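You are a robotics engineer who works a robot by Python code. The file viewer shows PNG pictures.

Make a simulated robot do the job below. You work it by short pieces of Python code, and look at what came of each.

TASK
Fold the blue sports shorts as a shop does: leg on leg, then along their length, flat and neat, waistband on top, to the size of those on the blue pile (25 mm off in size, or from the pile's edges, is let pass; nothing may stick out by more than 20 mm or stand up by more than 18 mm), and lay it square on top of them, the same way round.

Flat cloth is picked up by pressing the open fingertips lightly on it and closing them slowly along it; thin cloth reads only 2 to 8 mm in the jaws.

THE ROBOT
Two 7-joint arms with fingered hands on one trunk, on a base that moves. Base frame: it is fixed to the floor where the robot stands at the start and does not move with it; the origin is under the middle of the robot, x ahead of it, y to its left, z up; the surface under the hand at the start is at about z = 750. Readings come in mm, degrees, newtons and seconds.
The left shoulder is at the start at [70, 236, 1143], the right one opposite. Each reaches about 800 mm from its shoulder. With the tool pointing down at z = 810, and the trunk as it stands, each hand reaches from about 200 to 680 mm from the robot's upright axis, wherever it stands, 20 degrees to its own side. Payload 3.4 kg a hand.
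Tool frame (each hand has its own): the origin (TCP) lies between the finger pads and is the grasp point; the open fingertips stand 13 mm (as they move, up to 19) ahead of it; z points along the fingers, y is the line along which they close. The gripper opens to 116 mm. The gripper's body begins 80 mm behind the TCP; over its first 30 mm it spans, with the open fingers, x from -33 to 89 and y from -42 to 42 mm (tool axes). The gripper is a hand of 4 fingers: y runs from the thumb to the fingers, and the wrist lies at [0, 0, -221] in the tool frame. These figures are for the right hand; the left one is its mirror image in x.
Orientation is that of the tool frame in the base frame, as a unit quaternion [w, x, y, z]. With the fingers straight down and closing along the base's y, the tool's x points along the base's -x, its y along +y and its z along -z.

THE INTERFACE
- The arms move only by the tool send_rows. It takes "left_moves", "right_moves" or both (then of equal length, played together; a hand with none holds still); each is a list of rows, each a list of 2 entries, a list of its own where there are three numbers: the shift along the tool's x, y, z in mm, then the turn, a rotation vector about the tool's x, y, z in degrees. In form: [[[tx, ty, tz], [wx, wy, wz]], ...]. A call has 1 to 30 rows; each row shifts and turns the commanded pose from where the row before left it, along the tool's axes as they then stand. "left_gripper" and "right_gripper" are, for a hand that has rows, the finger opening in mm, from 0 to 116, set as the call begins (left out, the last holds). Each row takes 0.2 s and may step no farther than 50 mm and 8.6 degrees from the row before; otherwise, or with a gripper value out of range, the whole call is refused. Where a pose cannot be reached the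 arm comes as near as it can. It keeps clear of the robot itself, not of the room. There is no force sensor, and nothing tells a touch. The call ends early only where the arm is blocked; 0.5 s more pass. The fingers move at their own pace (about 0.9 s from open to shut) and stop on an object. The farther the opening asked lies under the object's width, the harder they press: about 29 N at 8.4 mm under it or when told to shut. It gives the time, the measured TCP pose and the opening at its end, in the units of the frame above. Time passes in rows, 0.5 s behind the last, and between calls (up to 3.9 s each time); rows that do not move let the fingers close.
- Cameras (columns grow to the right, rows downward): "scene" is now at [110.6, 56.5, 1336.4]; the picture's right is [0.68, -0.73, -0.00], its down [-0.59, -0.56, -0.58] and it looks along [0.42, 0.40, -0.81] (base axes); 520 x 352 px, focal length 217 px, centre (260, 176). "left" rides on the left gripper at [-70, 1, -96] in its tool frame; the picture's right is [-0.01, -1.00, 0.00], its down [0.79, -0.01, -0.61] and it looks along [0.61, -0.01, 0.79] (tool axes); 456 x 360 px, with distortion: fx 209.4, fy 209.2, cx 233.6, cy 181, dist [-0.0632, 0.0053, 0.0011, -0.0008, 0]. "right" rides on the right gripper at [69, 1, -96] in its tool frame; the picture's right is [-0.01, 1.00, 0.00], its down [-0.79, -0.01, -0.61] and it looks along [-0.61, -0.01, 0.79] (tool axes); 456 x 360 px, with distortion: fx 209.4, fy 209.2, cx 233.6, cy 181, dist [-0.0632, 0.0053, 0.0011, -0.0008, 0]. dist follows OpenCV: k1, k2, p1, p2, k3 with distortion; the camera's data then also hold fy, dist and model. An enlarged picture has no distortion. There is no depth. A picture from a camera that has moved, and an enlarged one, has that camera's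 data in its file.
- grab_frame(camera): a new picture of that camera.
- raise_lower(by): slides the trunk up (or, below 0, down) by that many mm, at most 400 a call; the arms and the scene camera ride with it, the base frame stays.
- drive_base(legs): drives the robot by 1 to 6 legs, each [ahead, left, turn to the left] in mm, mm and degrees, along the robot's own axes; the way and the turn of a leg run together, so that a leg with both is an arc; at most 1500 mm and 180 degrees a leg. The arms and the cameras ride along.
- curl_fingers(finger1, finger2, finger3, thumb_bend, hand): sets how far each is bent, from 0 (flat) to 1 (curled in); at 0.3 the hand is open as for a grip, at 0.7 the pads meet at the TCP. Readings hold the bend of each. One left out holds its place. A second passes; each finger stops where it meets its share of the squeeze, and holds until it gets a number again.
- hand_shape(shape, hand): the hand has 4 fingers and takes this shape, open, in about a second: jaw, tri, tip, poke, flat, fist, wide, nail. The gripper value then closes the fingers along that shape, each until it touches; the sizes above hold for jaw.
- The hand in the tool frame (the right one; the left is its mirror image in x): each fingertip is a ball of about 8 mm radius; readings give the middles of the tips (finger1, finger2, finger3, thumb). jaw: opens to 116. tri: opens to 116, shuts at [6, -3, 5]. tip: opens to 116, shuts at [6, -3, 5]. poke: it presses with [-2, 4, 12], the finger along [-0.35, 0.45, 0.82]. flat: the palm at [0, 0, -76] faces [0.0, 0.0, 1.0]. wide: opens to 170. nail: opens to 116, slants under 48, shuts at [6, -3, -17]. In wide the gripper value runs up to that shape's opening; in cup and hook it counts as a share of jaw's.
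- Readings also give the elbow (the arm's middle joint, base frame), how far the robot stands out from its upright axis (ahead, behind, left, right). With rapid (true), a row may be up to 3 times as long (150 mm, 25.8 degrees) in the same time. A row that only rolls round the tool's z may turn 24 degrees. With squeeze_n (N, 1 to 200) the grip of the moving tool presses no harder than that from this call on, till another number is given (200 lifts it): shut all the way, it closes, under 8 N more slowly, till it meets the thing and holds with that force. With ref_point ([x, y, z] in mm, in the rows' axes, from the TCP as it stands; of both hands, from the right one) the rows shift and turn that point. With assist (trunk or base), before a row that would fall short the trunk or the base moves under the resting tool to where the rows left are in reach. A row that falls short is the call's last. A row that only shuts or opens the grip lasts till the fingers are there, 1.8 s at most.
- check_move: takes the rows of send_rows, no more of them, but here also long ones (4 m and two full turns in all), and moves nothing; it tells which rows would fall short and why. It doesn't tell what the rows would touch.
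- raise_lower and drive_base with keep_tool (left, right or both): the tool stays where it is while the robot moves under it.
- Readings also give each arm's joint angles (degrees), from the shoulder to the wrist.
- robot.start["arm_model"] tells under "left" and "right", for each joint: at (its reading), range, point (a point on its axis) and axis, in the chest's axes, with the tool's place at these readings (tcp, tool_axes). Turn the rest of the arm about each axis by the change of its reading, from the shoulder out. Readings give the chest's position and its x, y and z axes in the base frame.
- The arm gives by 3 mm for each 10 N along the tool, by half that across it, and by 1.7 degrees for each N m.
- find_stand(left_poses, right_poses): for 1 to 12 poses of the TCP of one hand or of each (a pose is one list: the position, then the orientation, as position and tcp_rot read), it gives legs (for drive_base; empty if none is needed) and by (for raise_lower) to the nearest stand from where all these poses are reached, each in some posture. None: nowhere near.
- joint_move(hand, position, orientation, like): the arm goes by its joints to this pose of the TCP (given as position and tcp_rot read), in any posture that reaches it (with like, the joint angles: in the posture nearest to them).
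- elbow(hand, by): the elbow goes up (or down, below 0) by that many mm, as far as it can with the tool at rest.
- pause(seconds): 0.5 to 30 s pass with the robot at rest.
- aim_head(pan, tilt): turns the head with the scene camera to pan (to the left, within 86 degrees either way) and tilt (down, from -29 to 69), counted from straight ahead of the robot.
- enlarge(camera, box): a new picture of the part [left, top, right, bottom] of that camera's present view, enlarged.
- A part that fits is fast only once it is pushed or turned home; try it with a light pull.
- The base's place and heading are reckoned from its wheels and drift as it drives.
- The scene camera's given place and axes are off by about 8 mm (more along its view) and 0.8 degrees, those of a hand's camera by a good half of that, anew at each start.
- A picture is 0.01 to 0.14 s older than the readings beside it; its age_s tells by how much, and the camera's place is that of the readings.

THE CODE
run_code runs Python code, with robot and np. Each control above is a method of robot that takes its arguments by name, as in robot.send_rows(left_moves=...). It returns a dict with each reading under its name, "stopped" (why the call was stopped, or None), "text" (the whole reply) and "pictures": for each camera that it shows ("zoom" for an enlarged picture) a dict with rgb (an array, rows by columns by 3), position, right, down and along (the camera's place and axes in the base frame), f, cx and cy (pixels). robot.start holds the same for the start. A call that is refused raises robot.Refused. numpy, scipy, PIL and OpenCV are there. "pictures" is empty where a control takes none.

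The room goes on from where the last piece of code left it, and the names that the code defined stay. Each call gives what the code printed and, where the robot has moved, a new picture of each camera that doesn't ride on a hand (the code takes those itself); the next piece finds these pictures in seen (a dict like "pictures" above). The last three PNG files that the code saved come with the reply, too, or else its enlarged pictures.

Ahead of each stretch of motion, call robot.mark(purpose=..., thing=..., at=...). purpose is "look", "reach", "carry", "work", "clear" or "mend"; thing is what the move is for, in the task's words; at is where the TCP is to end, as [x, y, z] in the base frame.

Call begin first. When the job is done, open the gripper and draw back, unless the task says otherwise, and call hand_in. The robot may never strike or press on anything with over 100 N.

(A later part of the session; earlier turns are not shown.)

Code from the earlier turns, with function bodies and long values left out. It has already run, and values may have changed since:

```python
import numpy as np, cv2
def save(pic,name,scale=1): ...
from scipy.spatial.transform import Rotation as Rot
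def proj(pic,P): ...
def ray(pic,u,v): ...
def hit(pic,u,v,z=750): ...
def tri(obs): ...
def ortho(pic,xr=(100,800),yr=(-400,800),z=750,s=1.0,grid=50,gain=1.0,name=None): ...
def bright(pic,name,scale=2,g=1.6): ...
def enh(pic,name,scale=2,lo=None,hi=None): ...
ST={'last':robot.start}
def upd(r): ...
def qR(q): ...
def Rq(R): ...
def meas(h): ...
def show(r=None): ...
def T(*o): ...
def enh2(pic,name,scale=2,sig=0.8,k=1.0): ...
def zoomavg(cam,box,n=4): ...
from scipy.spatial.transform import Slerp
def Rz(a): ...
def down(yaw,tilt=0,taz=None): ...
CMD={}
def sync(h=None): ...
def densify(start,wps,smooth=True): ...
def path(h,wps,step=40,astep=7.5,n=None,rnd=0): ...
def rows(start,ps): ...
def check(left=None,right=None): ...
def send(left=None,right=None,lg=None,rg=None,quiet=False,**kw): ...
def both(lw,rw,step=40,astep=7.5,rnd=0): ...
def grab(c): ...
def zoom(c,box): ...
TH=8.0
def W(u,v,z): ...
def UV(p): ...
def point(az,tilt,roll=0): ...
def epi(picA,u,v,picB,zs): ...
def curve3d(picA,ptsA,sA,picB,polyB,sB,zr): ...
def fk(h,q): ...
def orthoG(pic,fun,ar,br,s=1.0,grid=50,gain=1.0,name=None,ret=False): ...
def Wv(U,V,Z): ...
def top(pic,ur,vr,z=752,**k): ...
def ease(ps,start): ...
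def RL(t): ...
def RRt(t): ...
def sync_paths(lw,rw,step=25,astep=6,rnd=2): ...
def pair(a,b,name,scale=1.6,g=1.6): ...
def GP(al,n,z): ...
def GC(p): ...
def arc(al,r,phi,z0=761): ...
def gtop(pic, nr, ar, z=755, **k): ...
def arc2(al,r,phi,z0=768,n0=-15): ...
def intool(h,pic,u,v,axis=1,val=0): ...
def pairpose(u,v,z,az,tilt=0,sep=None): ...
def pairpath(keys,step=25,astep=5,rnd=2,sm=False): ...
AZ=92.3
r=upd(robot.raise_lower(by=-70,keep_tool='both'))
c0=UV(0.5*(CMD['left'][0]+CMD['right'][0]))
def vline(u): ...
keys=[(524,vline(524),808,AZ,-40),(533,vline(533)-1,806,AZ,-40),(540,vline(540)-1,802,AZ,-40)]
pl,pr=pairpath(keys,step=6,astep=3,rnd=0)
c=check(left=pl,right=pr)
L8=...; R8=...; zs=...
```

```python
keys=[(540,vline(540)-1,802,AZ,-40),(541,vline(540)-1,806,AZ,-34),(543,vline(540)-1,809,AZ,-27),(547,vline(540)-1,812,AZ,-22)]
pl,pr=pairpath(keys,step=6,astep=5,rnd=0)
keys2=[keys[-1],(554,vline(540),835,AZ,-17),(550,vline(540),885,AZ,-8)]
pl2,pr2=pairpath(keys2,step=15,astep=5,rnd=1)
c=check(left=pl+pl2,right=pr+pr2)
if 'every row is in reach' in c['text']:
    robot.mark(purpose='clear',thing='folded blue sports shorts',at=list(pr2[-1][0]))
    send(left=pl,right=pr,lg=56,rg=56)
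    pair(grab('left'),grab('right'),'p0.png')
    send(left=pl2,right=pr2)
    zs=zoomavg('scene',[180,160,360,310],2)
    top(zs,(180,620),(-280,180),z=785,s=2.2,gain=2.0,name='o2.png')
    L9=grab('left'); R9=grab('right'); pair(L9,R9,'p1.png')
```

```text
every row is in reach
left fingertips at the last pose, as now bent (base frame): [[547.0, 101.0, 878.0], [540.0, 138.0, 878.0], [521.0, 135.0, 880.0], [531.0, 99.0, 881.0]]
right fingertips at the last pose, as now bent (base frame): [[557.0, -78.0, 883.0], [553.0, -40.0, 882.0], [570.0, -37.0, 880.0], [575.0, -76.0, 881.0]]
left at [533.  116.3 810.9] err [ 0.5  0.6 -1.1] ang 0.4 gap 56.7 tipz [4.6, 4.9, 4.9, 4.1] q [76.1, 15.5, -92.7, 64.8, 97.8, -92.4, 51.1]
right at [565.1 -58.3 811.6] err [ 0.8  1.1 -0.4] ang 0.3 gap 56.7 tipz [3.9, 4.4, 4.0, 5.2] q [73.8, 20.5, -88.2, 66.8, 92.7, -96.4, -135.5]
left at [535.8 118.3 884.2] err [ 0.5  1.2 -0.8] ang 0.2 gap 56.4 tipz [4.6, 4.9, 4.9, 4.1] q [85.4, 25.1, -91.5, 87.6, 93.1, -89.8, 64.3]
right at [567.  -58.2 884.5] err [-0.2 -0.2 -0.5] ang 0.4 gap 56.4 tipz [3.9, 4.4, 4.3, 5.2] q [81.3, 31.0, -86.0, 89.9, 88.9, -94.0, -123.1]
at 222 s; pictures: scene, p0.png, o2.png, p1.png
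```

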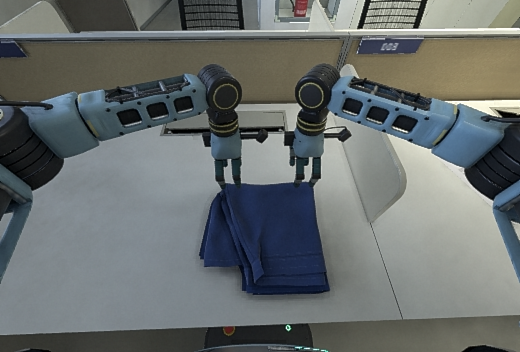

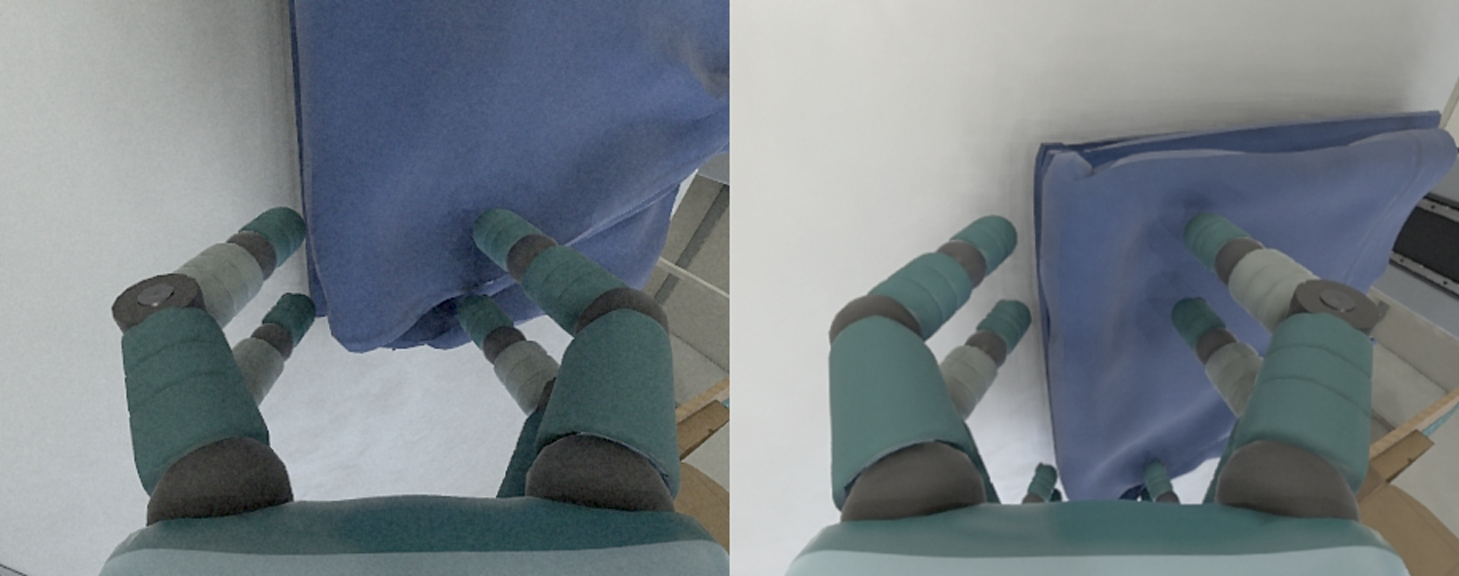

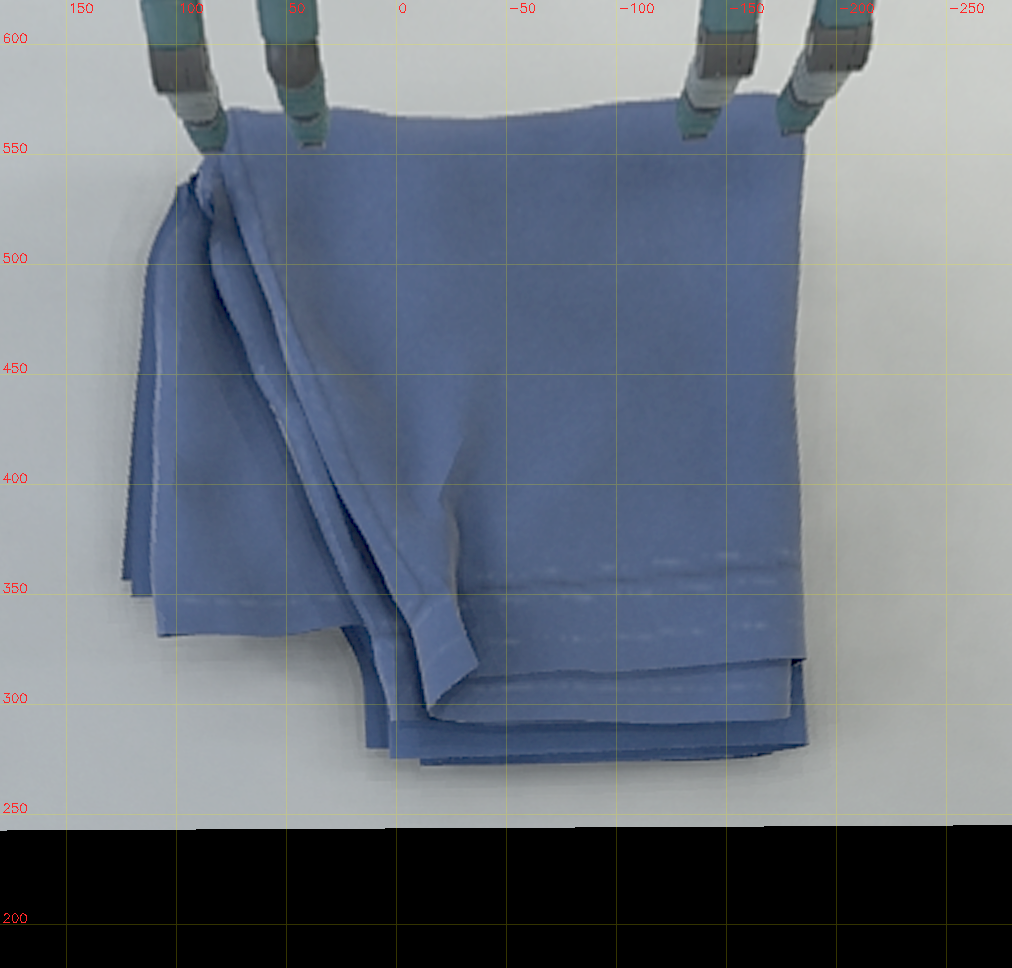

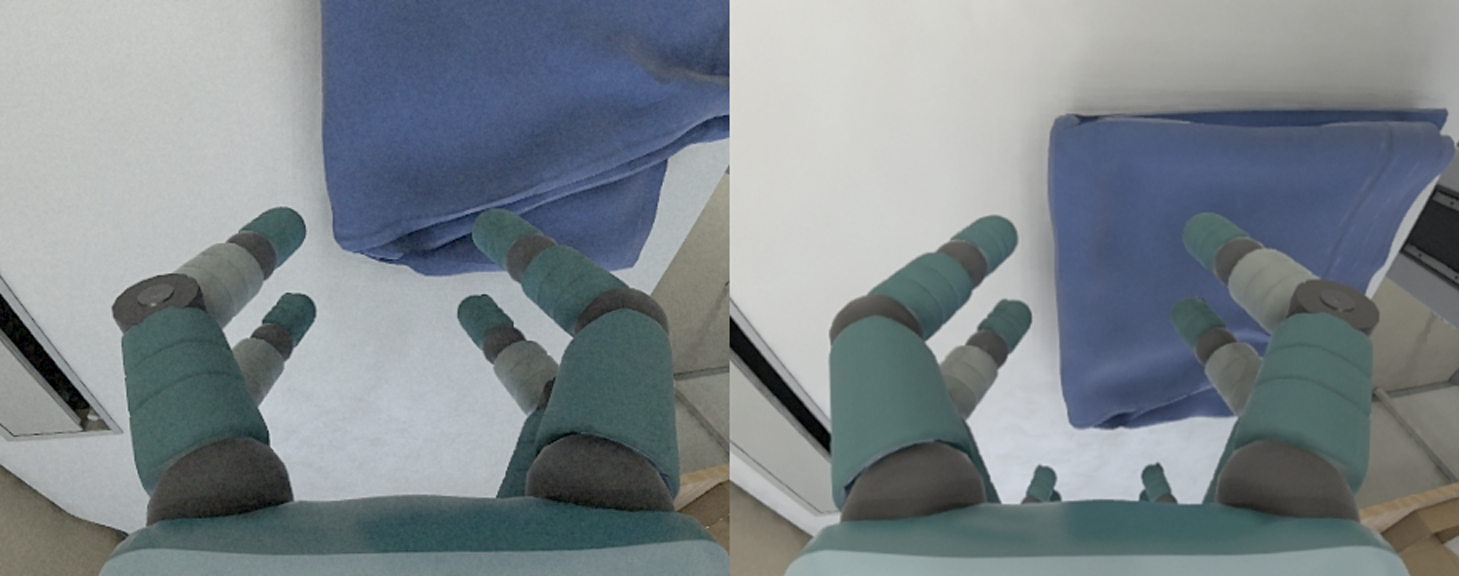

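```python
zs=zoomavg('scene',[215,225,345,305],3); bright(zs,'a.png',2.5,2.1)
zr=zoomavg('right',[330,55,456,230],3); bright(zr,'b.png',2.4,1.6)
zl=zoomavg('left',[330,0,456,110],3); bright(zl,'c.png',2.2,1.6)
```

```text
at 222 s; pictures: a.png, b.png, c.png
```

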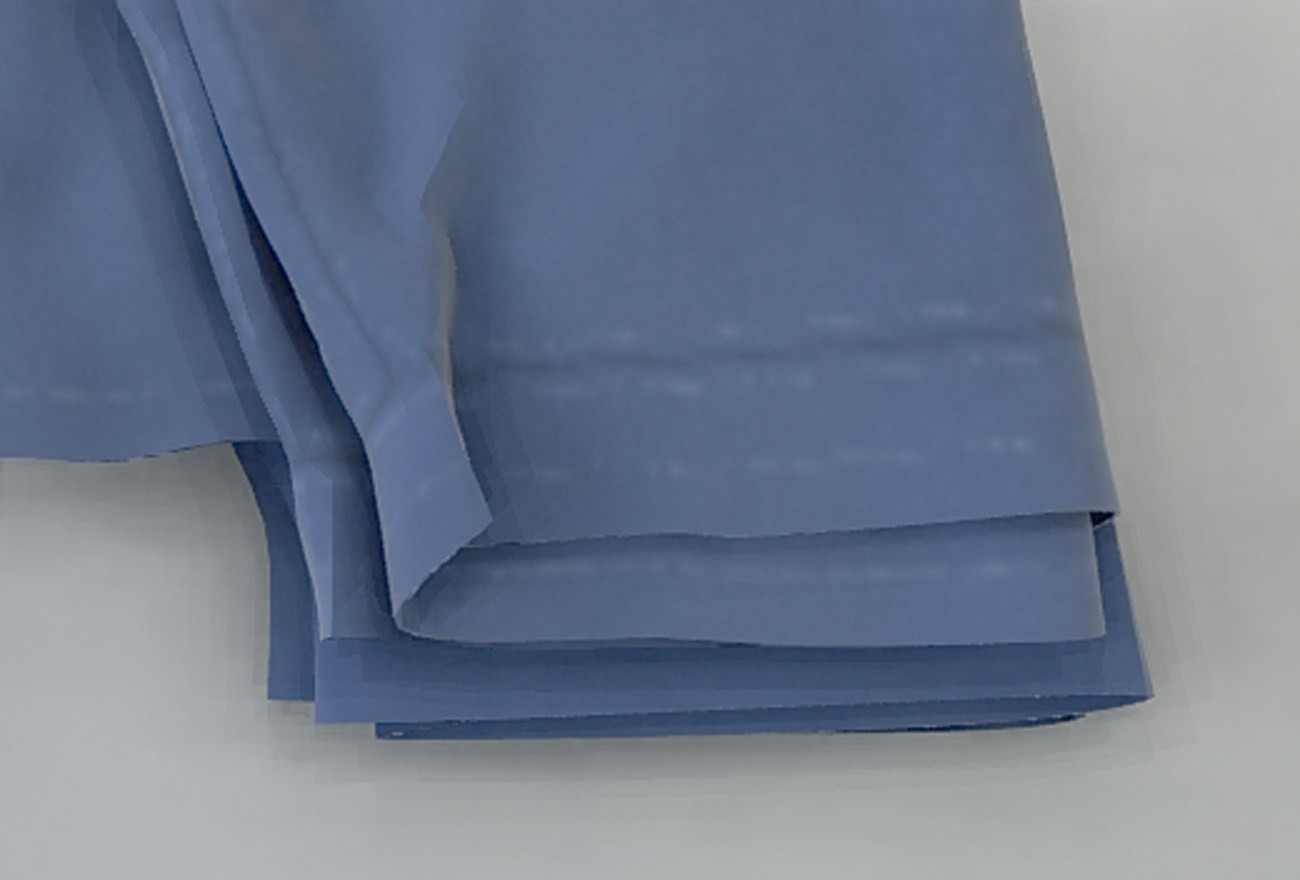

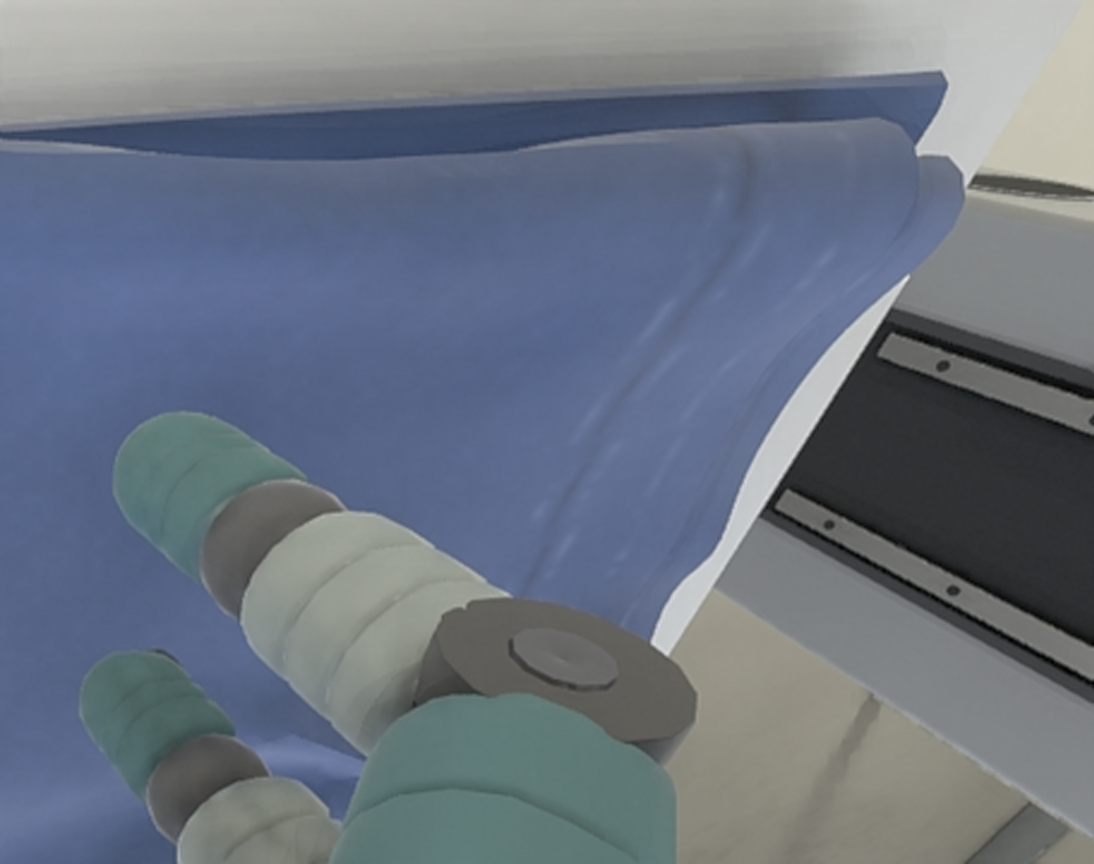

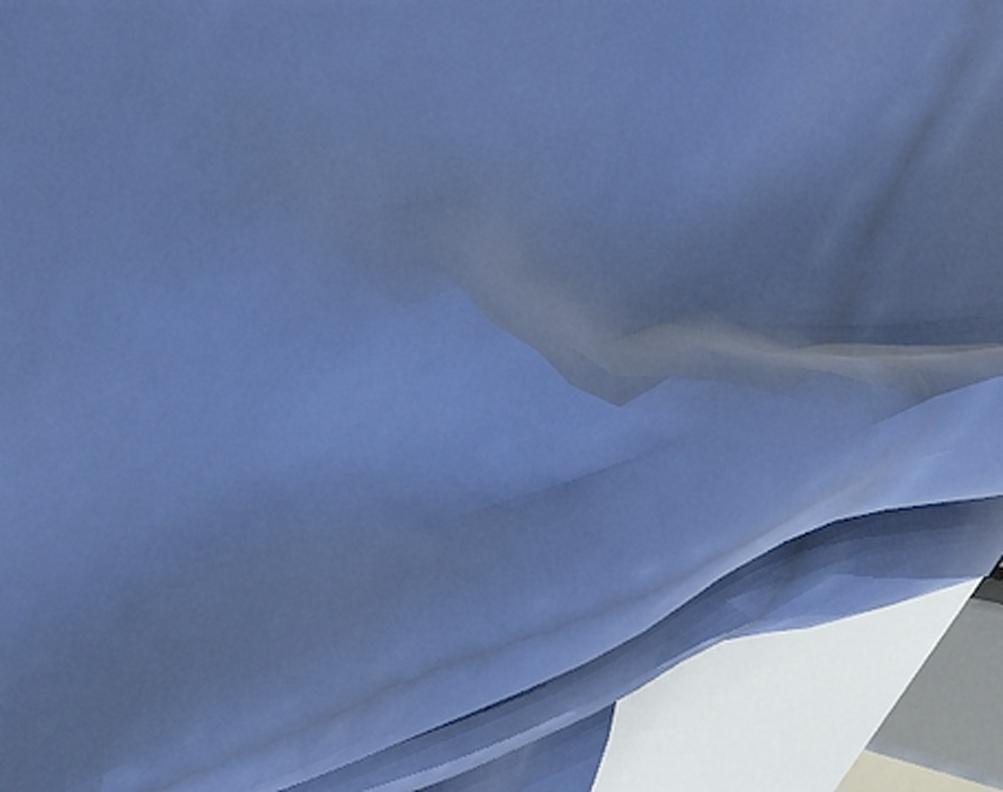

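```python
def TT(*o): P,e=T(*o); return UV(P),e
print('pile corner',TT((zs,1152,696,2.5),(zr,942,72,2.4)))
print('top panel end',TT((zs,1117,513,2.5),(zr,912,145,2.4)))
print('inner panel end',TT((zs,1104,635,2.5),(zr,962,175,2.4)))
print('curl tip',TT((zs,493,522,2.5),(L8,693,63,1.6)))
print('curl kink',TT((zs,421,207,2.5),(zl,620,406,2.2)))
print('band seam on curl',TT((zs,432,365,2.5),(zl,925,398,2.2)))
print('band seam flat',TT((zs,500,368,2.5),(zl,850,300,2.2)))
print('band seam right',TT((zs,1080,335,2.5),(zr,748,150,2.4)))
```

```text
pile corner (array([ 285. , -190.1,  762.9]), array([3.7, 3.7]))
top panel end (array([ 319.7, -179.7,  792.7]), array([4.2, 4.2]))
inner panel end (array([ 294.7, -173.4,  787.7]), array([4.6, 4.6]))
curl tip (array([309.7, -37.4, 826.3]), array([0.2, 0.2]))
curl kink (array([384.7, -21.1, 809. ]), array([0.9, 0.9]))
band seam on curl (array([345.7, -24. , 815. ]), array([0.8, 0.8]))
band seam flat (array([348.7, -37.2, 800.6]), array([2.3, 2.3]))
band seam right (array([ 360. , -178. ,  793.3]), array([3.6, 3.6]))
at 222 s; pictures: none, as the robot has not moved
```

```python
def Rflat(ty,tx,yaw=182.3):
    a=np.radians(TH); eu=np.array([np.cos(a),np.sin(a),0]); ev=np.array([-np.sin(a),np.cos(a),0])
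    return Rot.from_rotvec(-ev*np.radians(ty))*Rot.from_rotvec(eu*np.radians(tx))*down(TH+yaw)
RF=Rflat(12,3); print(UV(RF.apply([0,0,100])),UV(RF.apply([0,100,0])))
lw=[(W(400,-20,885),Slerp([0,1],Rot.concatenate([CMD['left'][1],RF]))(0.7)),(W(336,-78,850),RF),(W(336,-80,806),RF)]
rw=[(W(450,-225,900),down(TH+90,0)),(W(415,-255,905),down(TH+90,0)),(W(415,-255,905),down(TH+90,0))]
pl,pr=sync_paths(lw,rw,step=25,astep=8,rnd=1)
c=check(left=pl,right=pr)
if 'every row is in reach' in c['text']:
    robot.mark(purpose='work',thing='waistband corner of the blue sports shorts',at=list(W(336,-80,792)))
    send(left=pl,right=pr,lg=3)
    L9=grab('left'); R9=grab('right'); pair(L9,R9,'p1.png')
    print(ST['last']['left_bend'],ST['last']['left_fingertips'])
```

```text
[ 20.8   5.2 -97.7] [  5.  -99.8  -4.3]
every row is in reach
left fingertips at the last pose, as now bent (base frame): [[334.0, -71.0, 796.0], [371.0, -64.0, 803.0], [357.0, 8.0, 807.0], [320.0, 1.0, 798.0]]
right fingertips at the last pose, as now bent (base frame): [[413.0, -218.0, 901.0], [407.0, -180.0, 901.0], [480.0, -170.0, 901.0], [485.0, -208.0, 900.0]]
left at [343.9 -32.2 806.1] err [0.  0.3 0.1] ang 0.4 gap 3.7 tipz [5.5, 5.1, 5.2, 3.5] q [83.2, -2.0, -110.1, 116.9, 66.1, -84.6, 36.0]
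right at [ 446.2 -194.   904.6] err [-0.3  0.8 -0.4] ang 0.1 gap 56.4 tipz [3.9, 4.4, 4.3, 5.2] q [78.6, 72.7, -82.9, 138.1, 84.7, -90.0, -114.7]
[0.69, 0.69, 0.69, 0.69] [[-18.9, 8.9, 5.5], [18.6, 8.9, 5.1], [18.4, -9.9, 5.2], [-18.9, -10.3, 3.5]]
at 226 s; pictures: scene, p1.png
```

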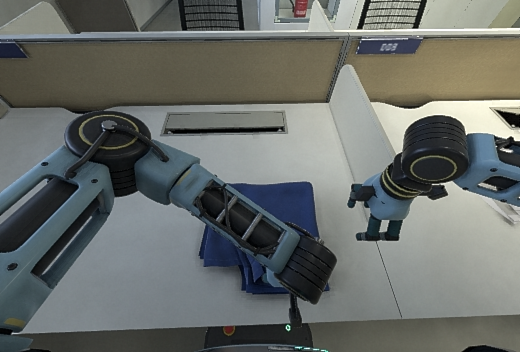

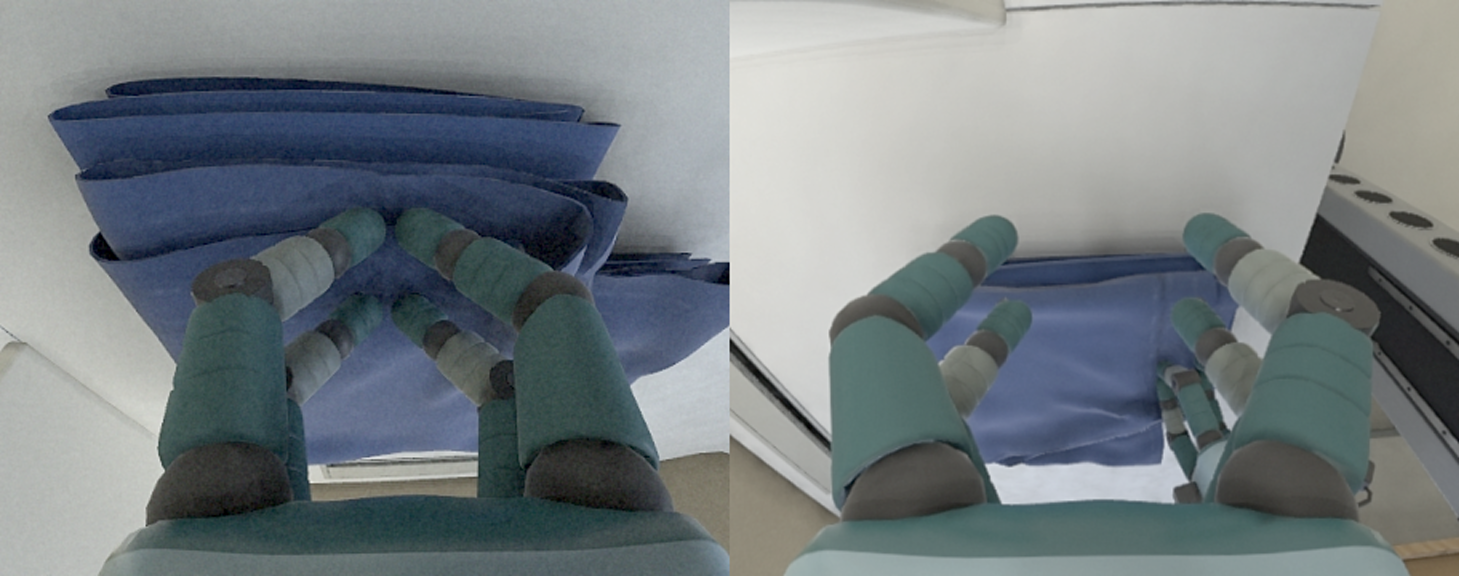

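```python
z=798
while z>=776:
    r=send(left=[(W(341,-78,z),RF)],quiet=True); e=meas('left')[0][2]-z; print(z,round(e,1),[t[2] for t in r['left_fingertips']])
    if e>0.9: break
    z-=4
L9=grab('left'); R9=grab('right'); pair(L9,R9,'p1.png')
```

```text
798 4.6 [3.6, 5.1, 5.2, 3.4]
at 227 s; pictures: scene, p1.png
```

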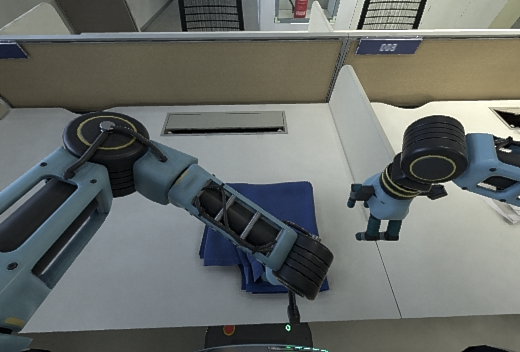

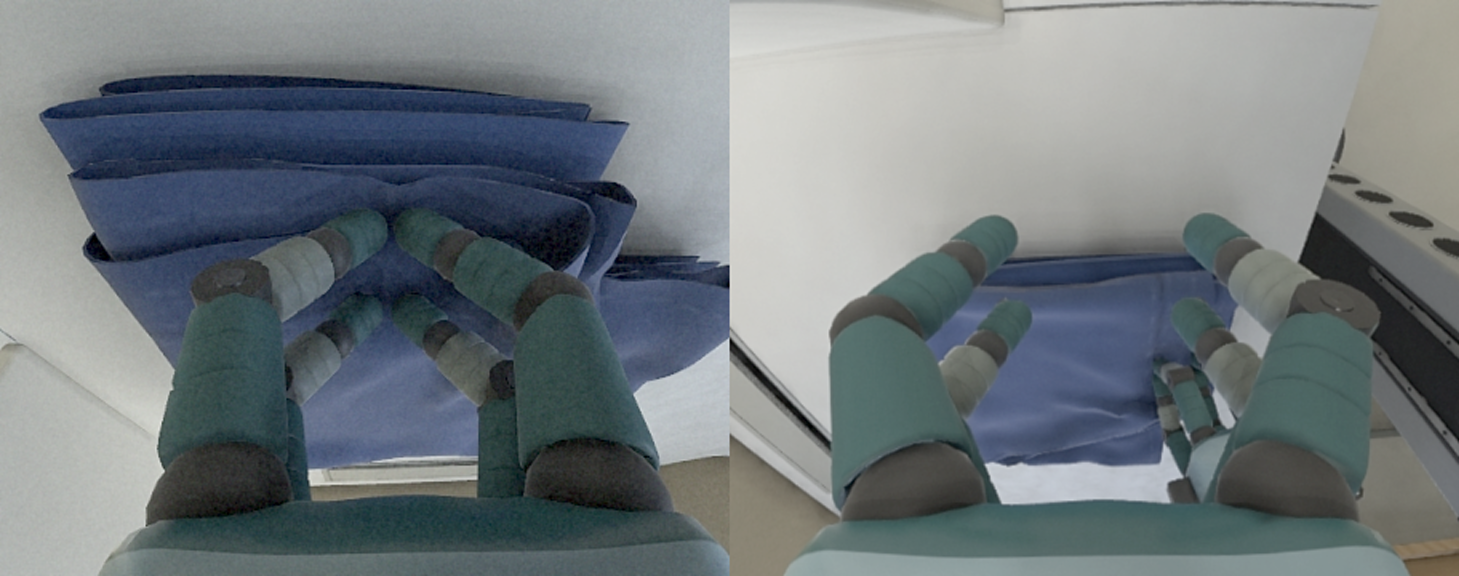

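```python
RF=Rflat(7,2)
send(left=[(W(341,-78,800),RF)])
r=upd(robot.curl_fingers(finger3=0.5,thumb_bend=0.5,hand='left')); print(r['stopped'],r['left_bend'],r['left_fingertips'],UV(r['left_position']))
pair(grab('left'),grab('right'),'p0.png')
r=upd(robot.curl_fingers(finger3=0.3,thumb_bend=0.3,hand='left')); print(r['stopped'],r['left_bend'],r['left_fingertips'],UV(r['left_position']))
L9=grab('left'); R9=grab('right'); pair(L9,R9,'p1.png')
```

```text
left at [348.  -30.6 802.5] err [-0.5 -0.8  2.5] ang 0.5 gap 1.9 tipz [5.2, 5.1, 4.8, 5.4] q [82.1, 1.9, -108.9, 115.7, 68.8, -80.9, 30.3]
None [0.7, 0.69, 0.52, 0.51] [[-19.0, 7.8, 3.7], [19.5, 9.8, 3.4], [18.5, -35.6, 4.7], [-18.0, -36.0, 5.2]] [340.6 -78.9 802.3]
None [0.7, 0.7, 0.36, 0.31] [[-19.0, 7.8, 3.7], [19.5, 9.8, 3.4], [19.1, -57.1, 6.5], [-19.0, -64.7, 5.2]] [340.7 -79.  802.3]
at 230 s; pictures: scene, p0.png, p1.png
```

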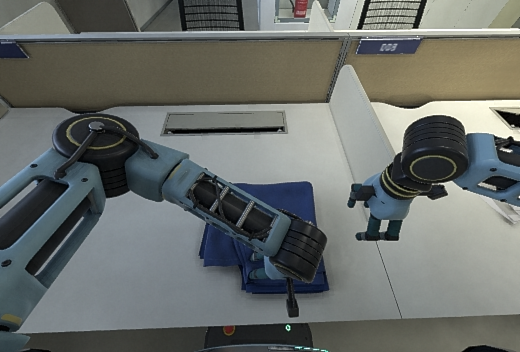

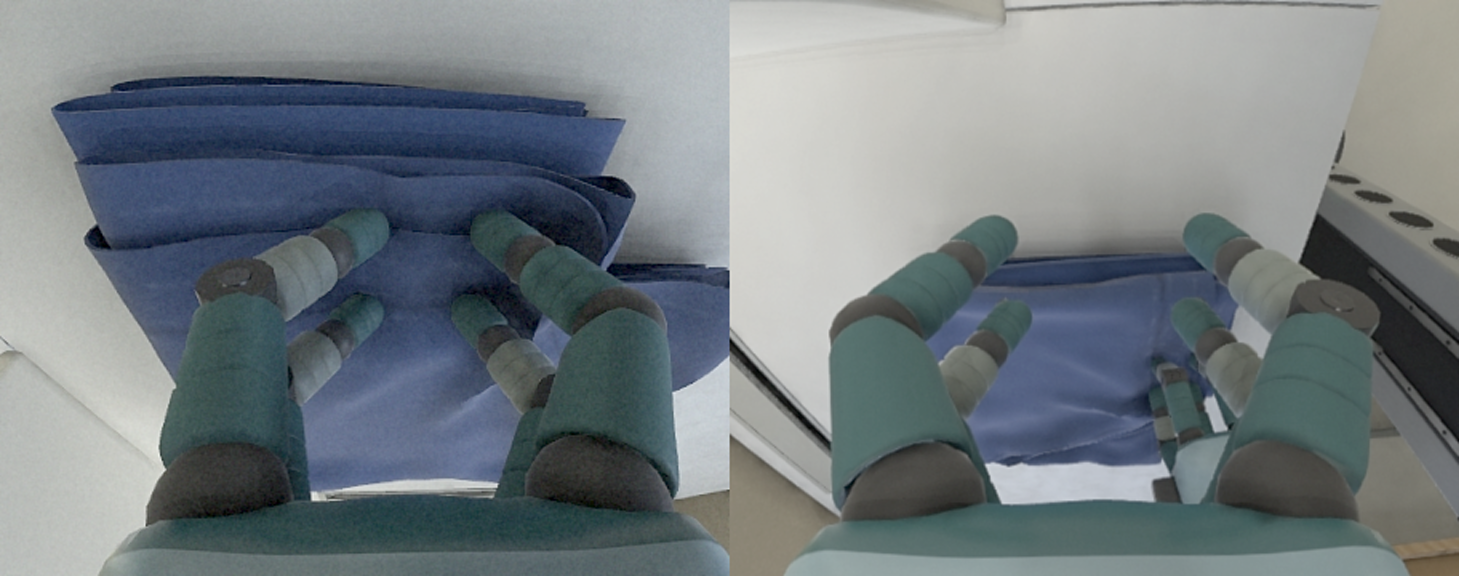

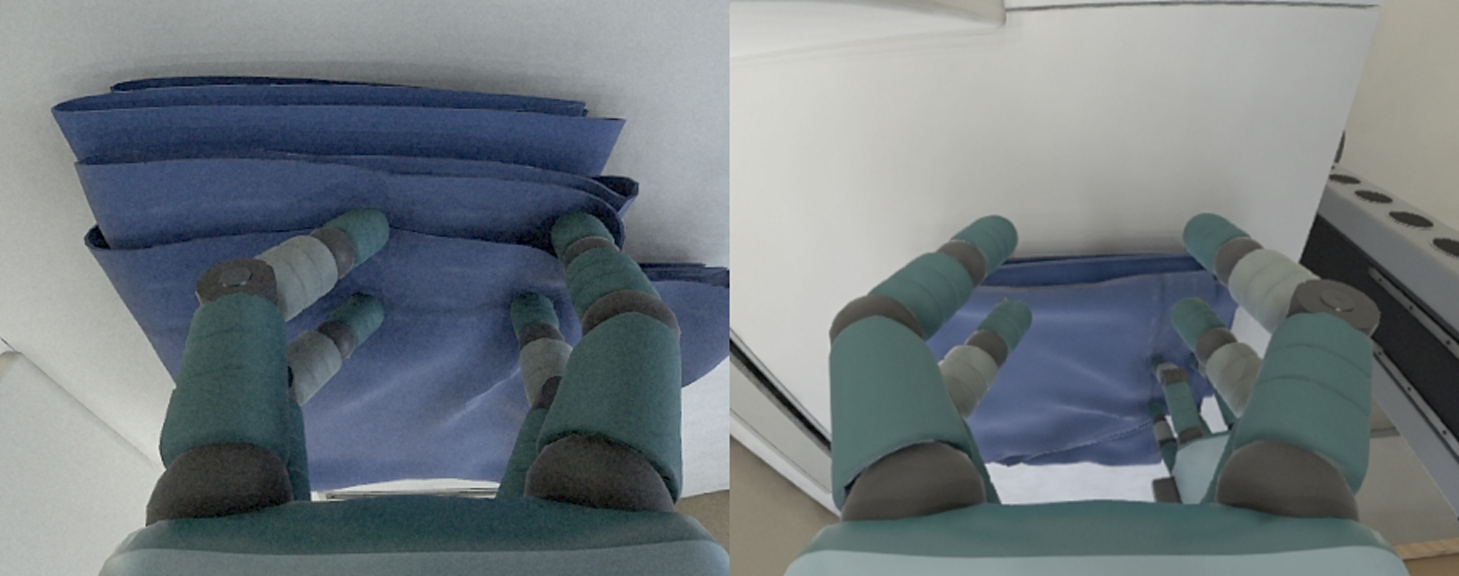

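```python
zl=zoomavg('left',[290,85,440,215],3); bright(zl,'a.png',2.4,2.0)
zr=zoomavg('right',[230,160,330,300],3); bright(zr,'b.png',2.4,1.7)
zs=zoomavg('scene',[215,245,295,300],3); bright(zs,'c.png',2.2,2.1)
```

```text
at 230 s; pictures: a.png, b.png, c.png
```

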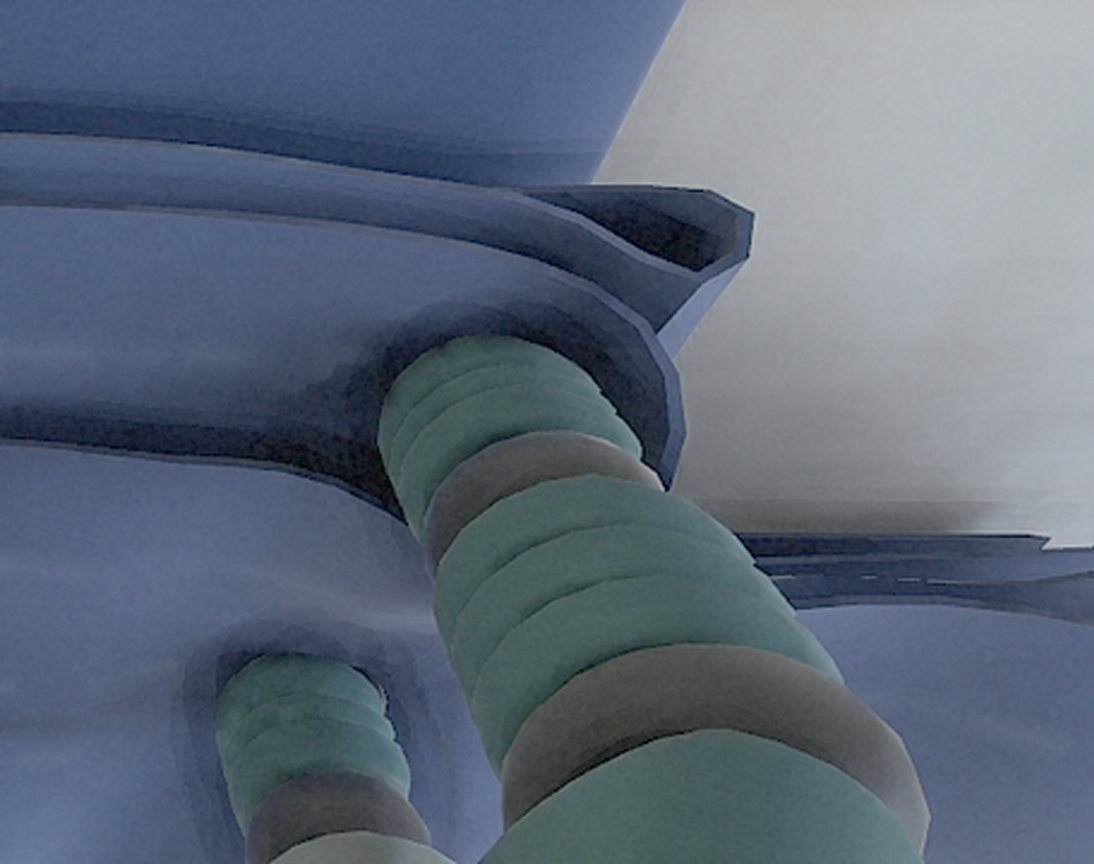

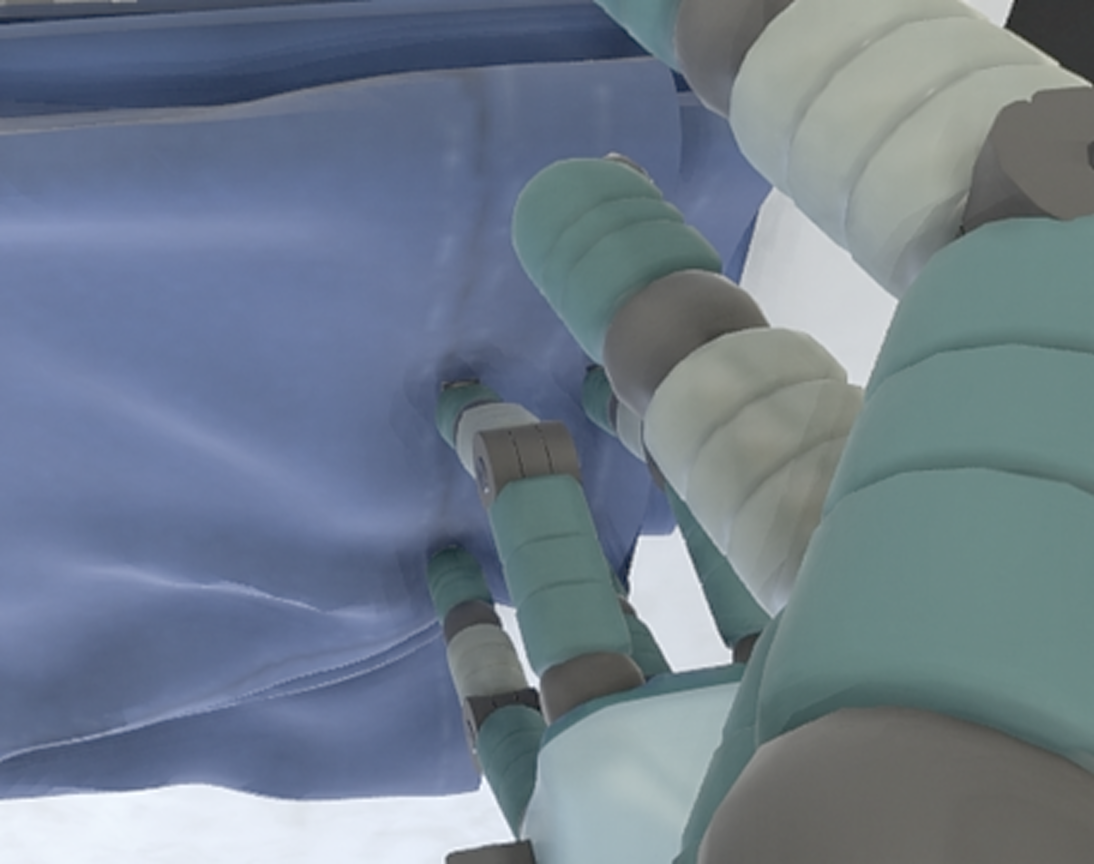

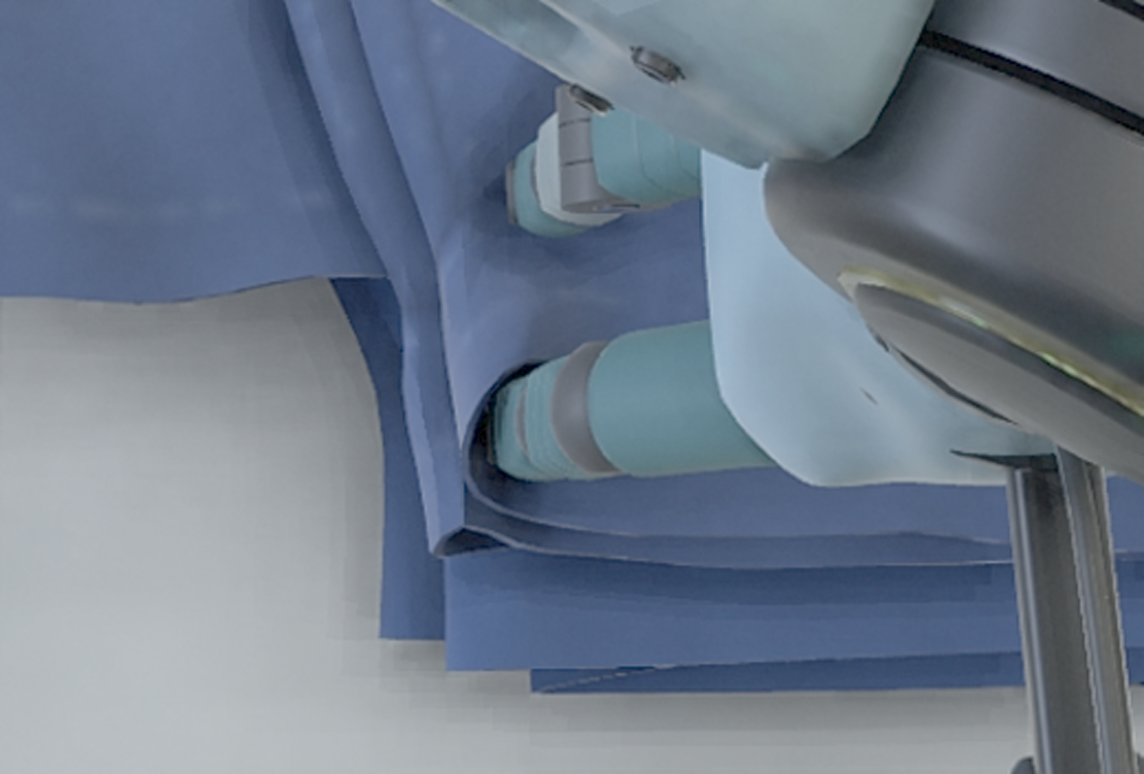

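```python
send(left=[(W(340,-79,806),RF),(W(338,-80,818),RF),(W(337,-78,838),RF),(W(337,-70,862),RF)])
L9=grab('left'); R9=grab('right'); pair(L9,R9,'p1.png')
zl=zoomavg('left',[250,50,400,170],3); bright(zl,'a.png',2.4,2.0)
zr=zoomavg('right',[230,160,330,300],3); bright(zr,'b.png',2.4,1.7)
```

```text
left at [344.1 -22.2 861.8] err [ 0.6  0.2 -0.2] ang 0.1 gap 62.3 tipz [6.4, 5.0, 5.9, 5.3] q [87.0, 4.3, -101.0, 121.7, 76.2, -87.3, 31.0]
at 232 s; pictures: scene, p1.png, a.png, b.png
```

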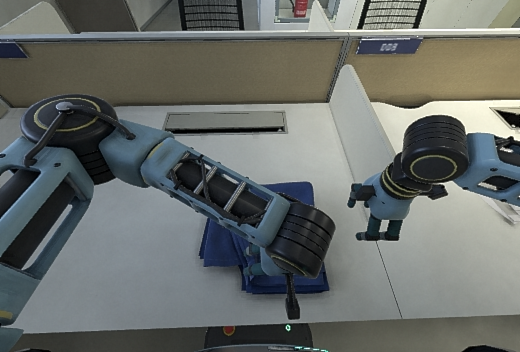

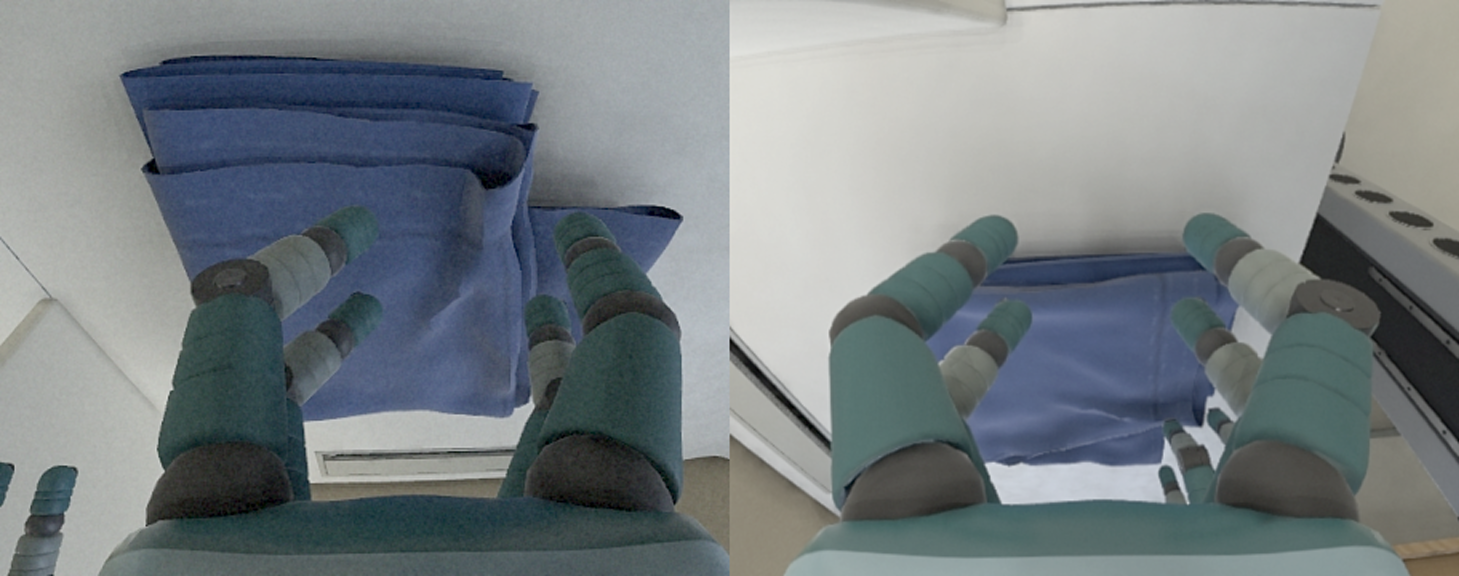

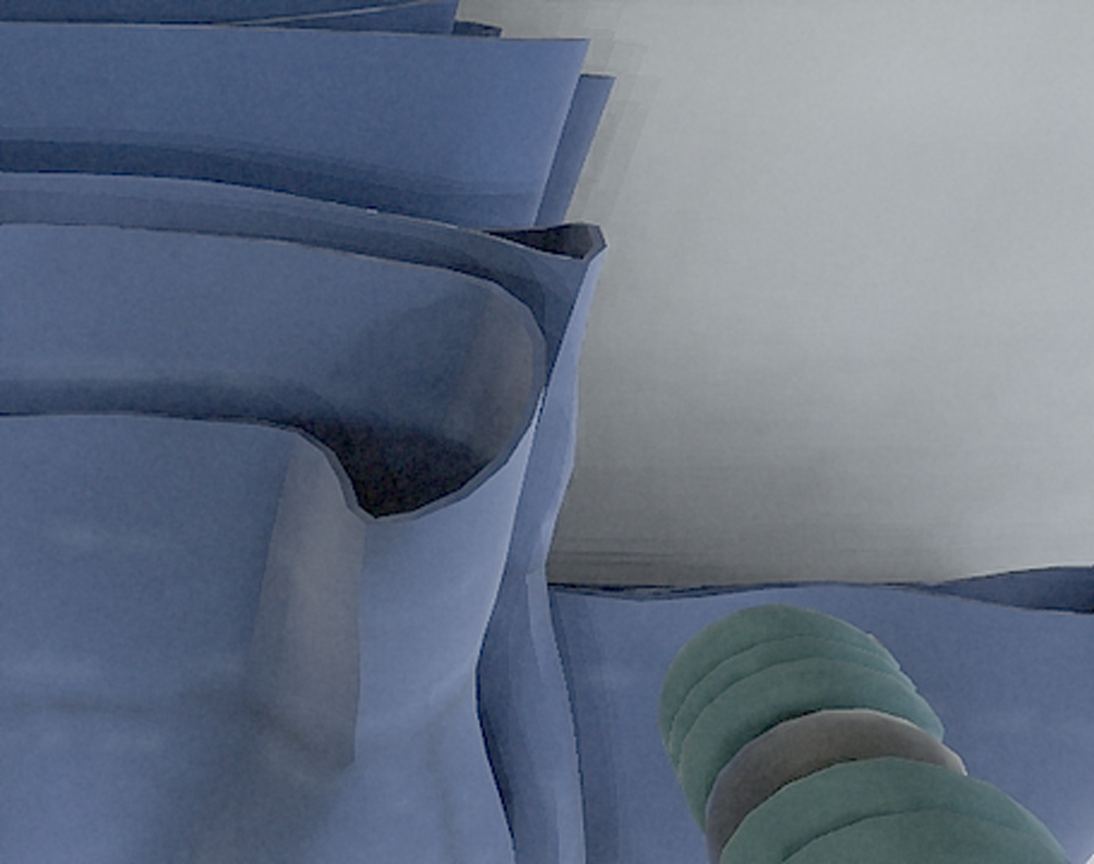

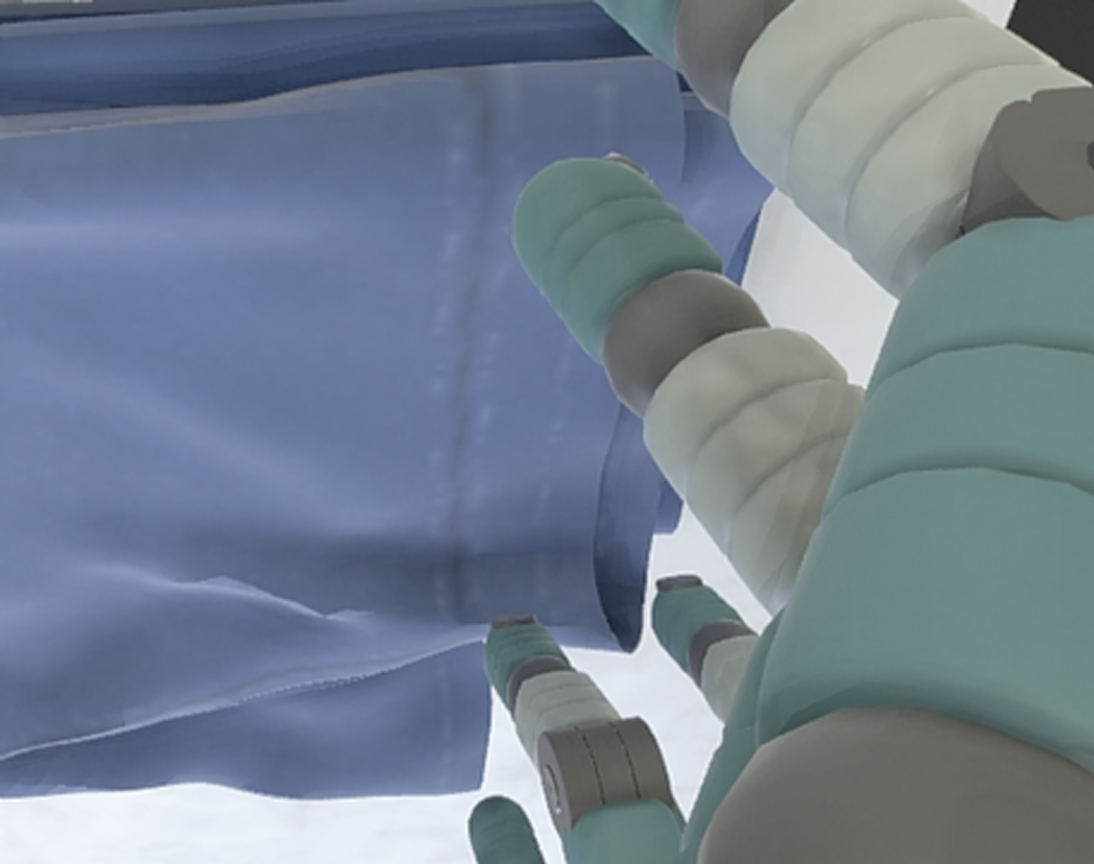

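```python
show()
try:
    print(TT((zl,372,518,2.4),(zr,630,652,2.4)))
except Exception as e: print(e)
```

```text
t 232.0 stopped None base [84.6, -17.2, 8.4] chest [87.0, -18.3, 1147.9]
left [344.1, -22.2, 861.8] [-0.021, 0.994, 0.091, 0.059] gap 62.3 q [87.0, 4.3, -101.0, 121.7, 76.2, -87.3, 31.0] elb [392.0, 259.0, 1128.0]
right [446.5, -193.7, 905.0] [0.0, 0.755, -0.655, 0.0] gap 56.4 q [78.6, 72.7, -82.9, 138.1, 84.8, -90.0, -114.7] elb [330.0, -475.0, 1130.0]
(array([320. , -23.3, 827.2]), array([1.8, 1.8]))
at 232 s; pictures: none, as the robot has not moved
```

```python
L=grab('left');R=grab('right');S=grab('scene')
pair(L,R,'a.png')
bright(zl,'b.png',2.4); bright(zr,'c.png',2.4)
print(zl['rgb'].shape, zr['rgb'].shape)
```

```text
(360, 456, 3) (360, 456, 3)
at 232 s; pictures: a.png, b.png, c.png
```

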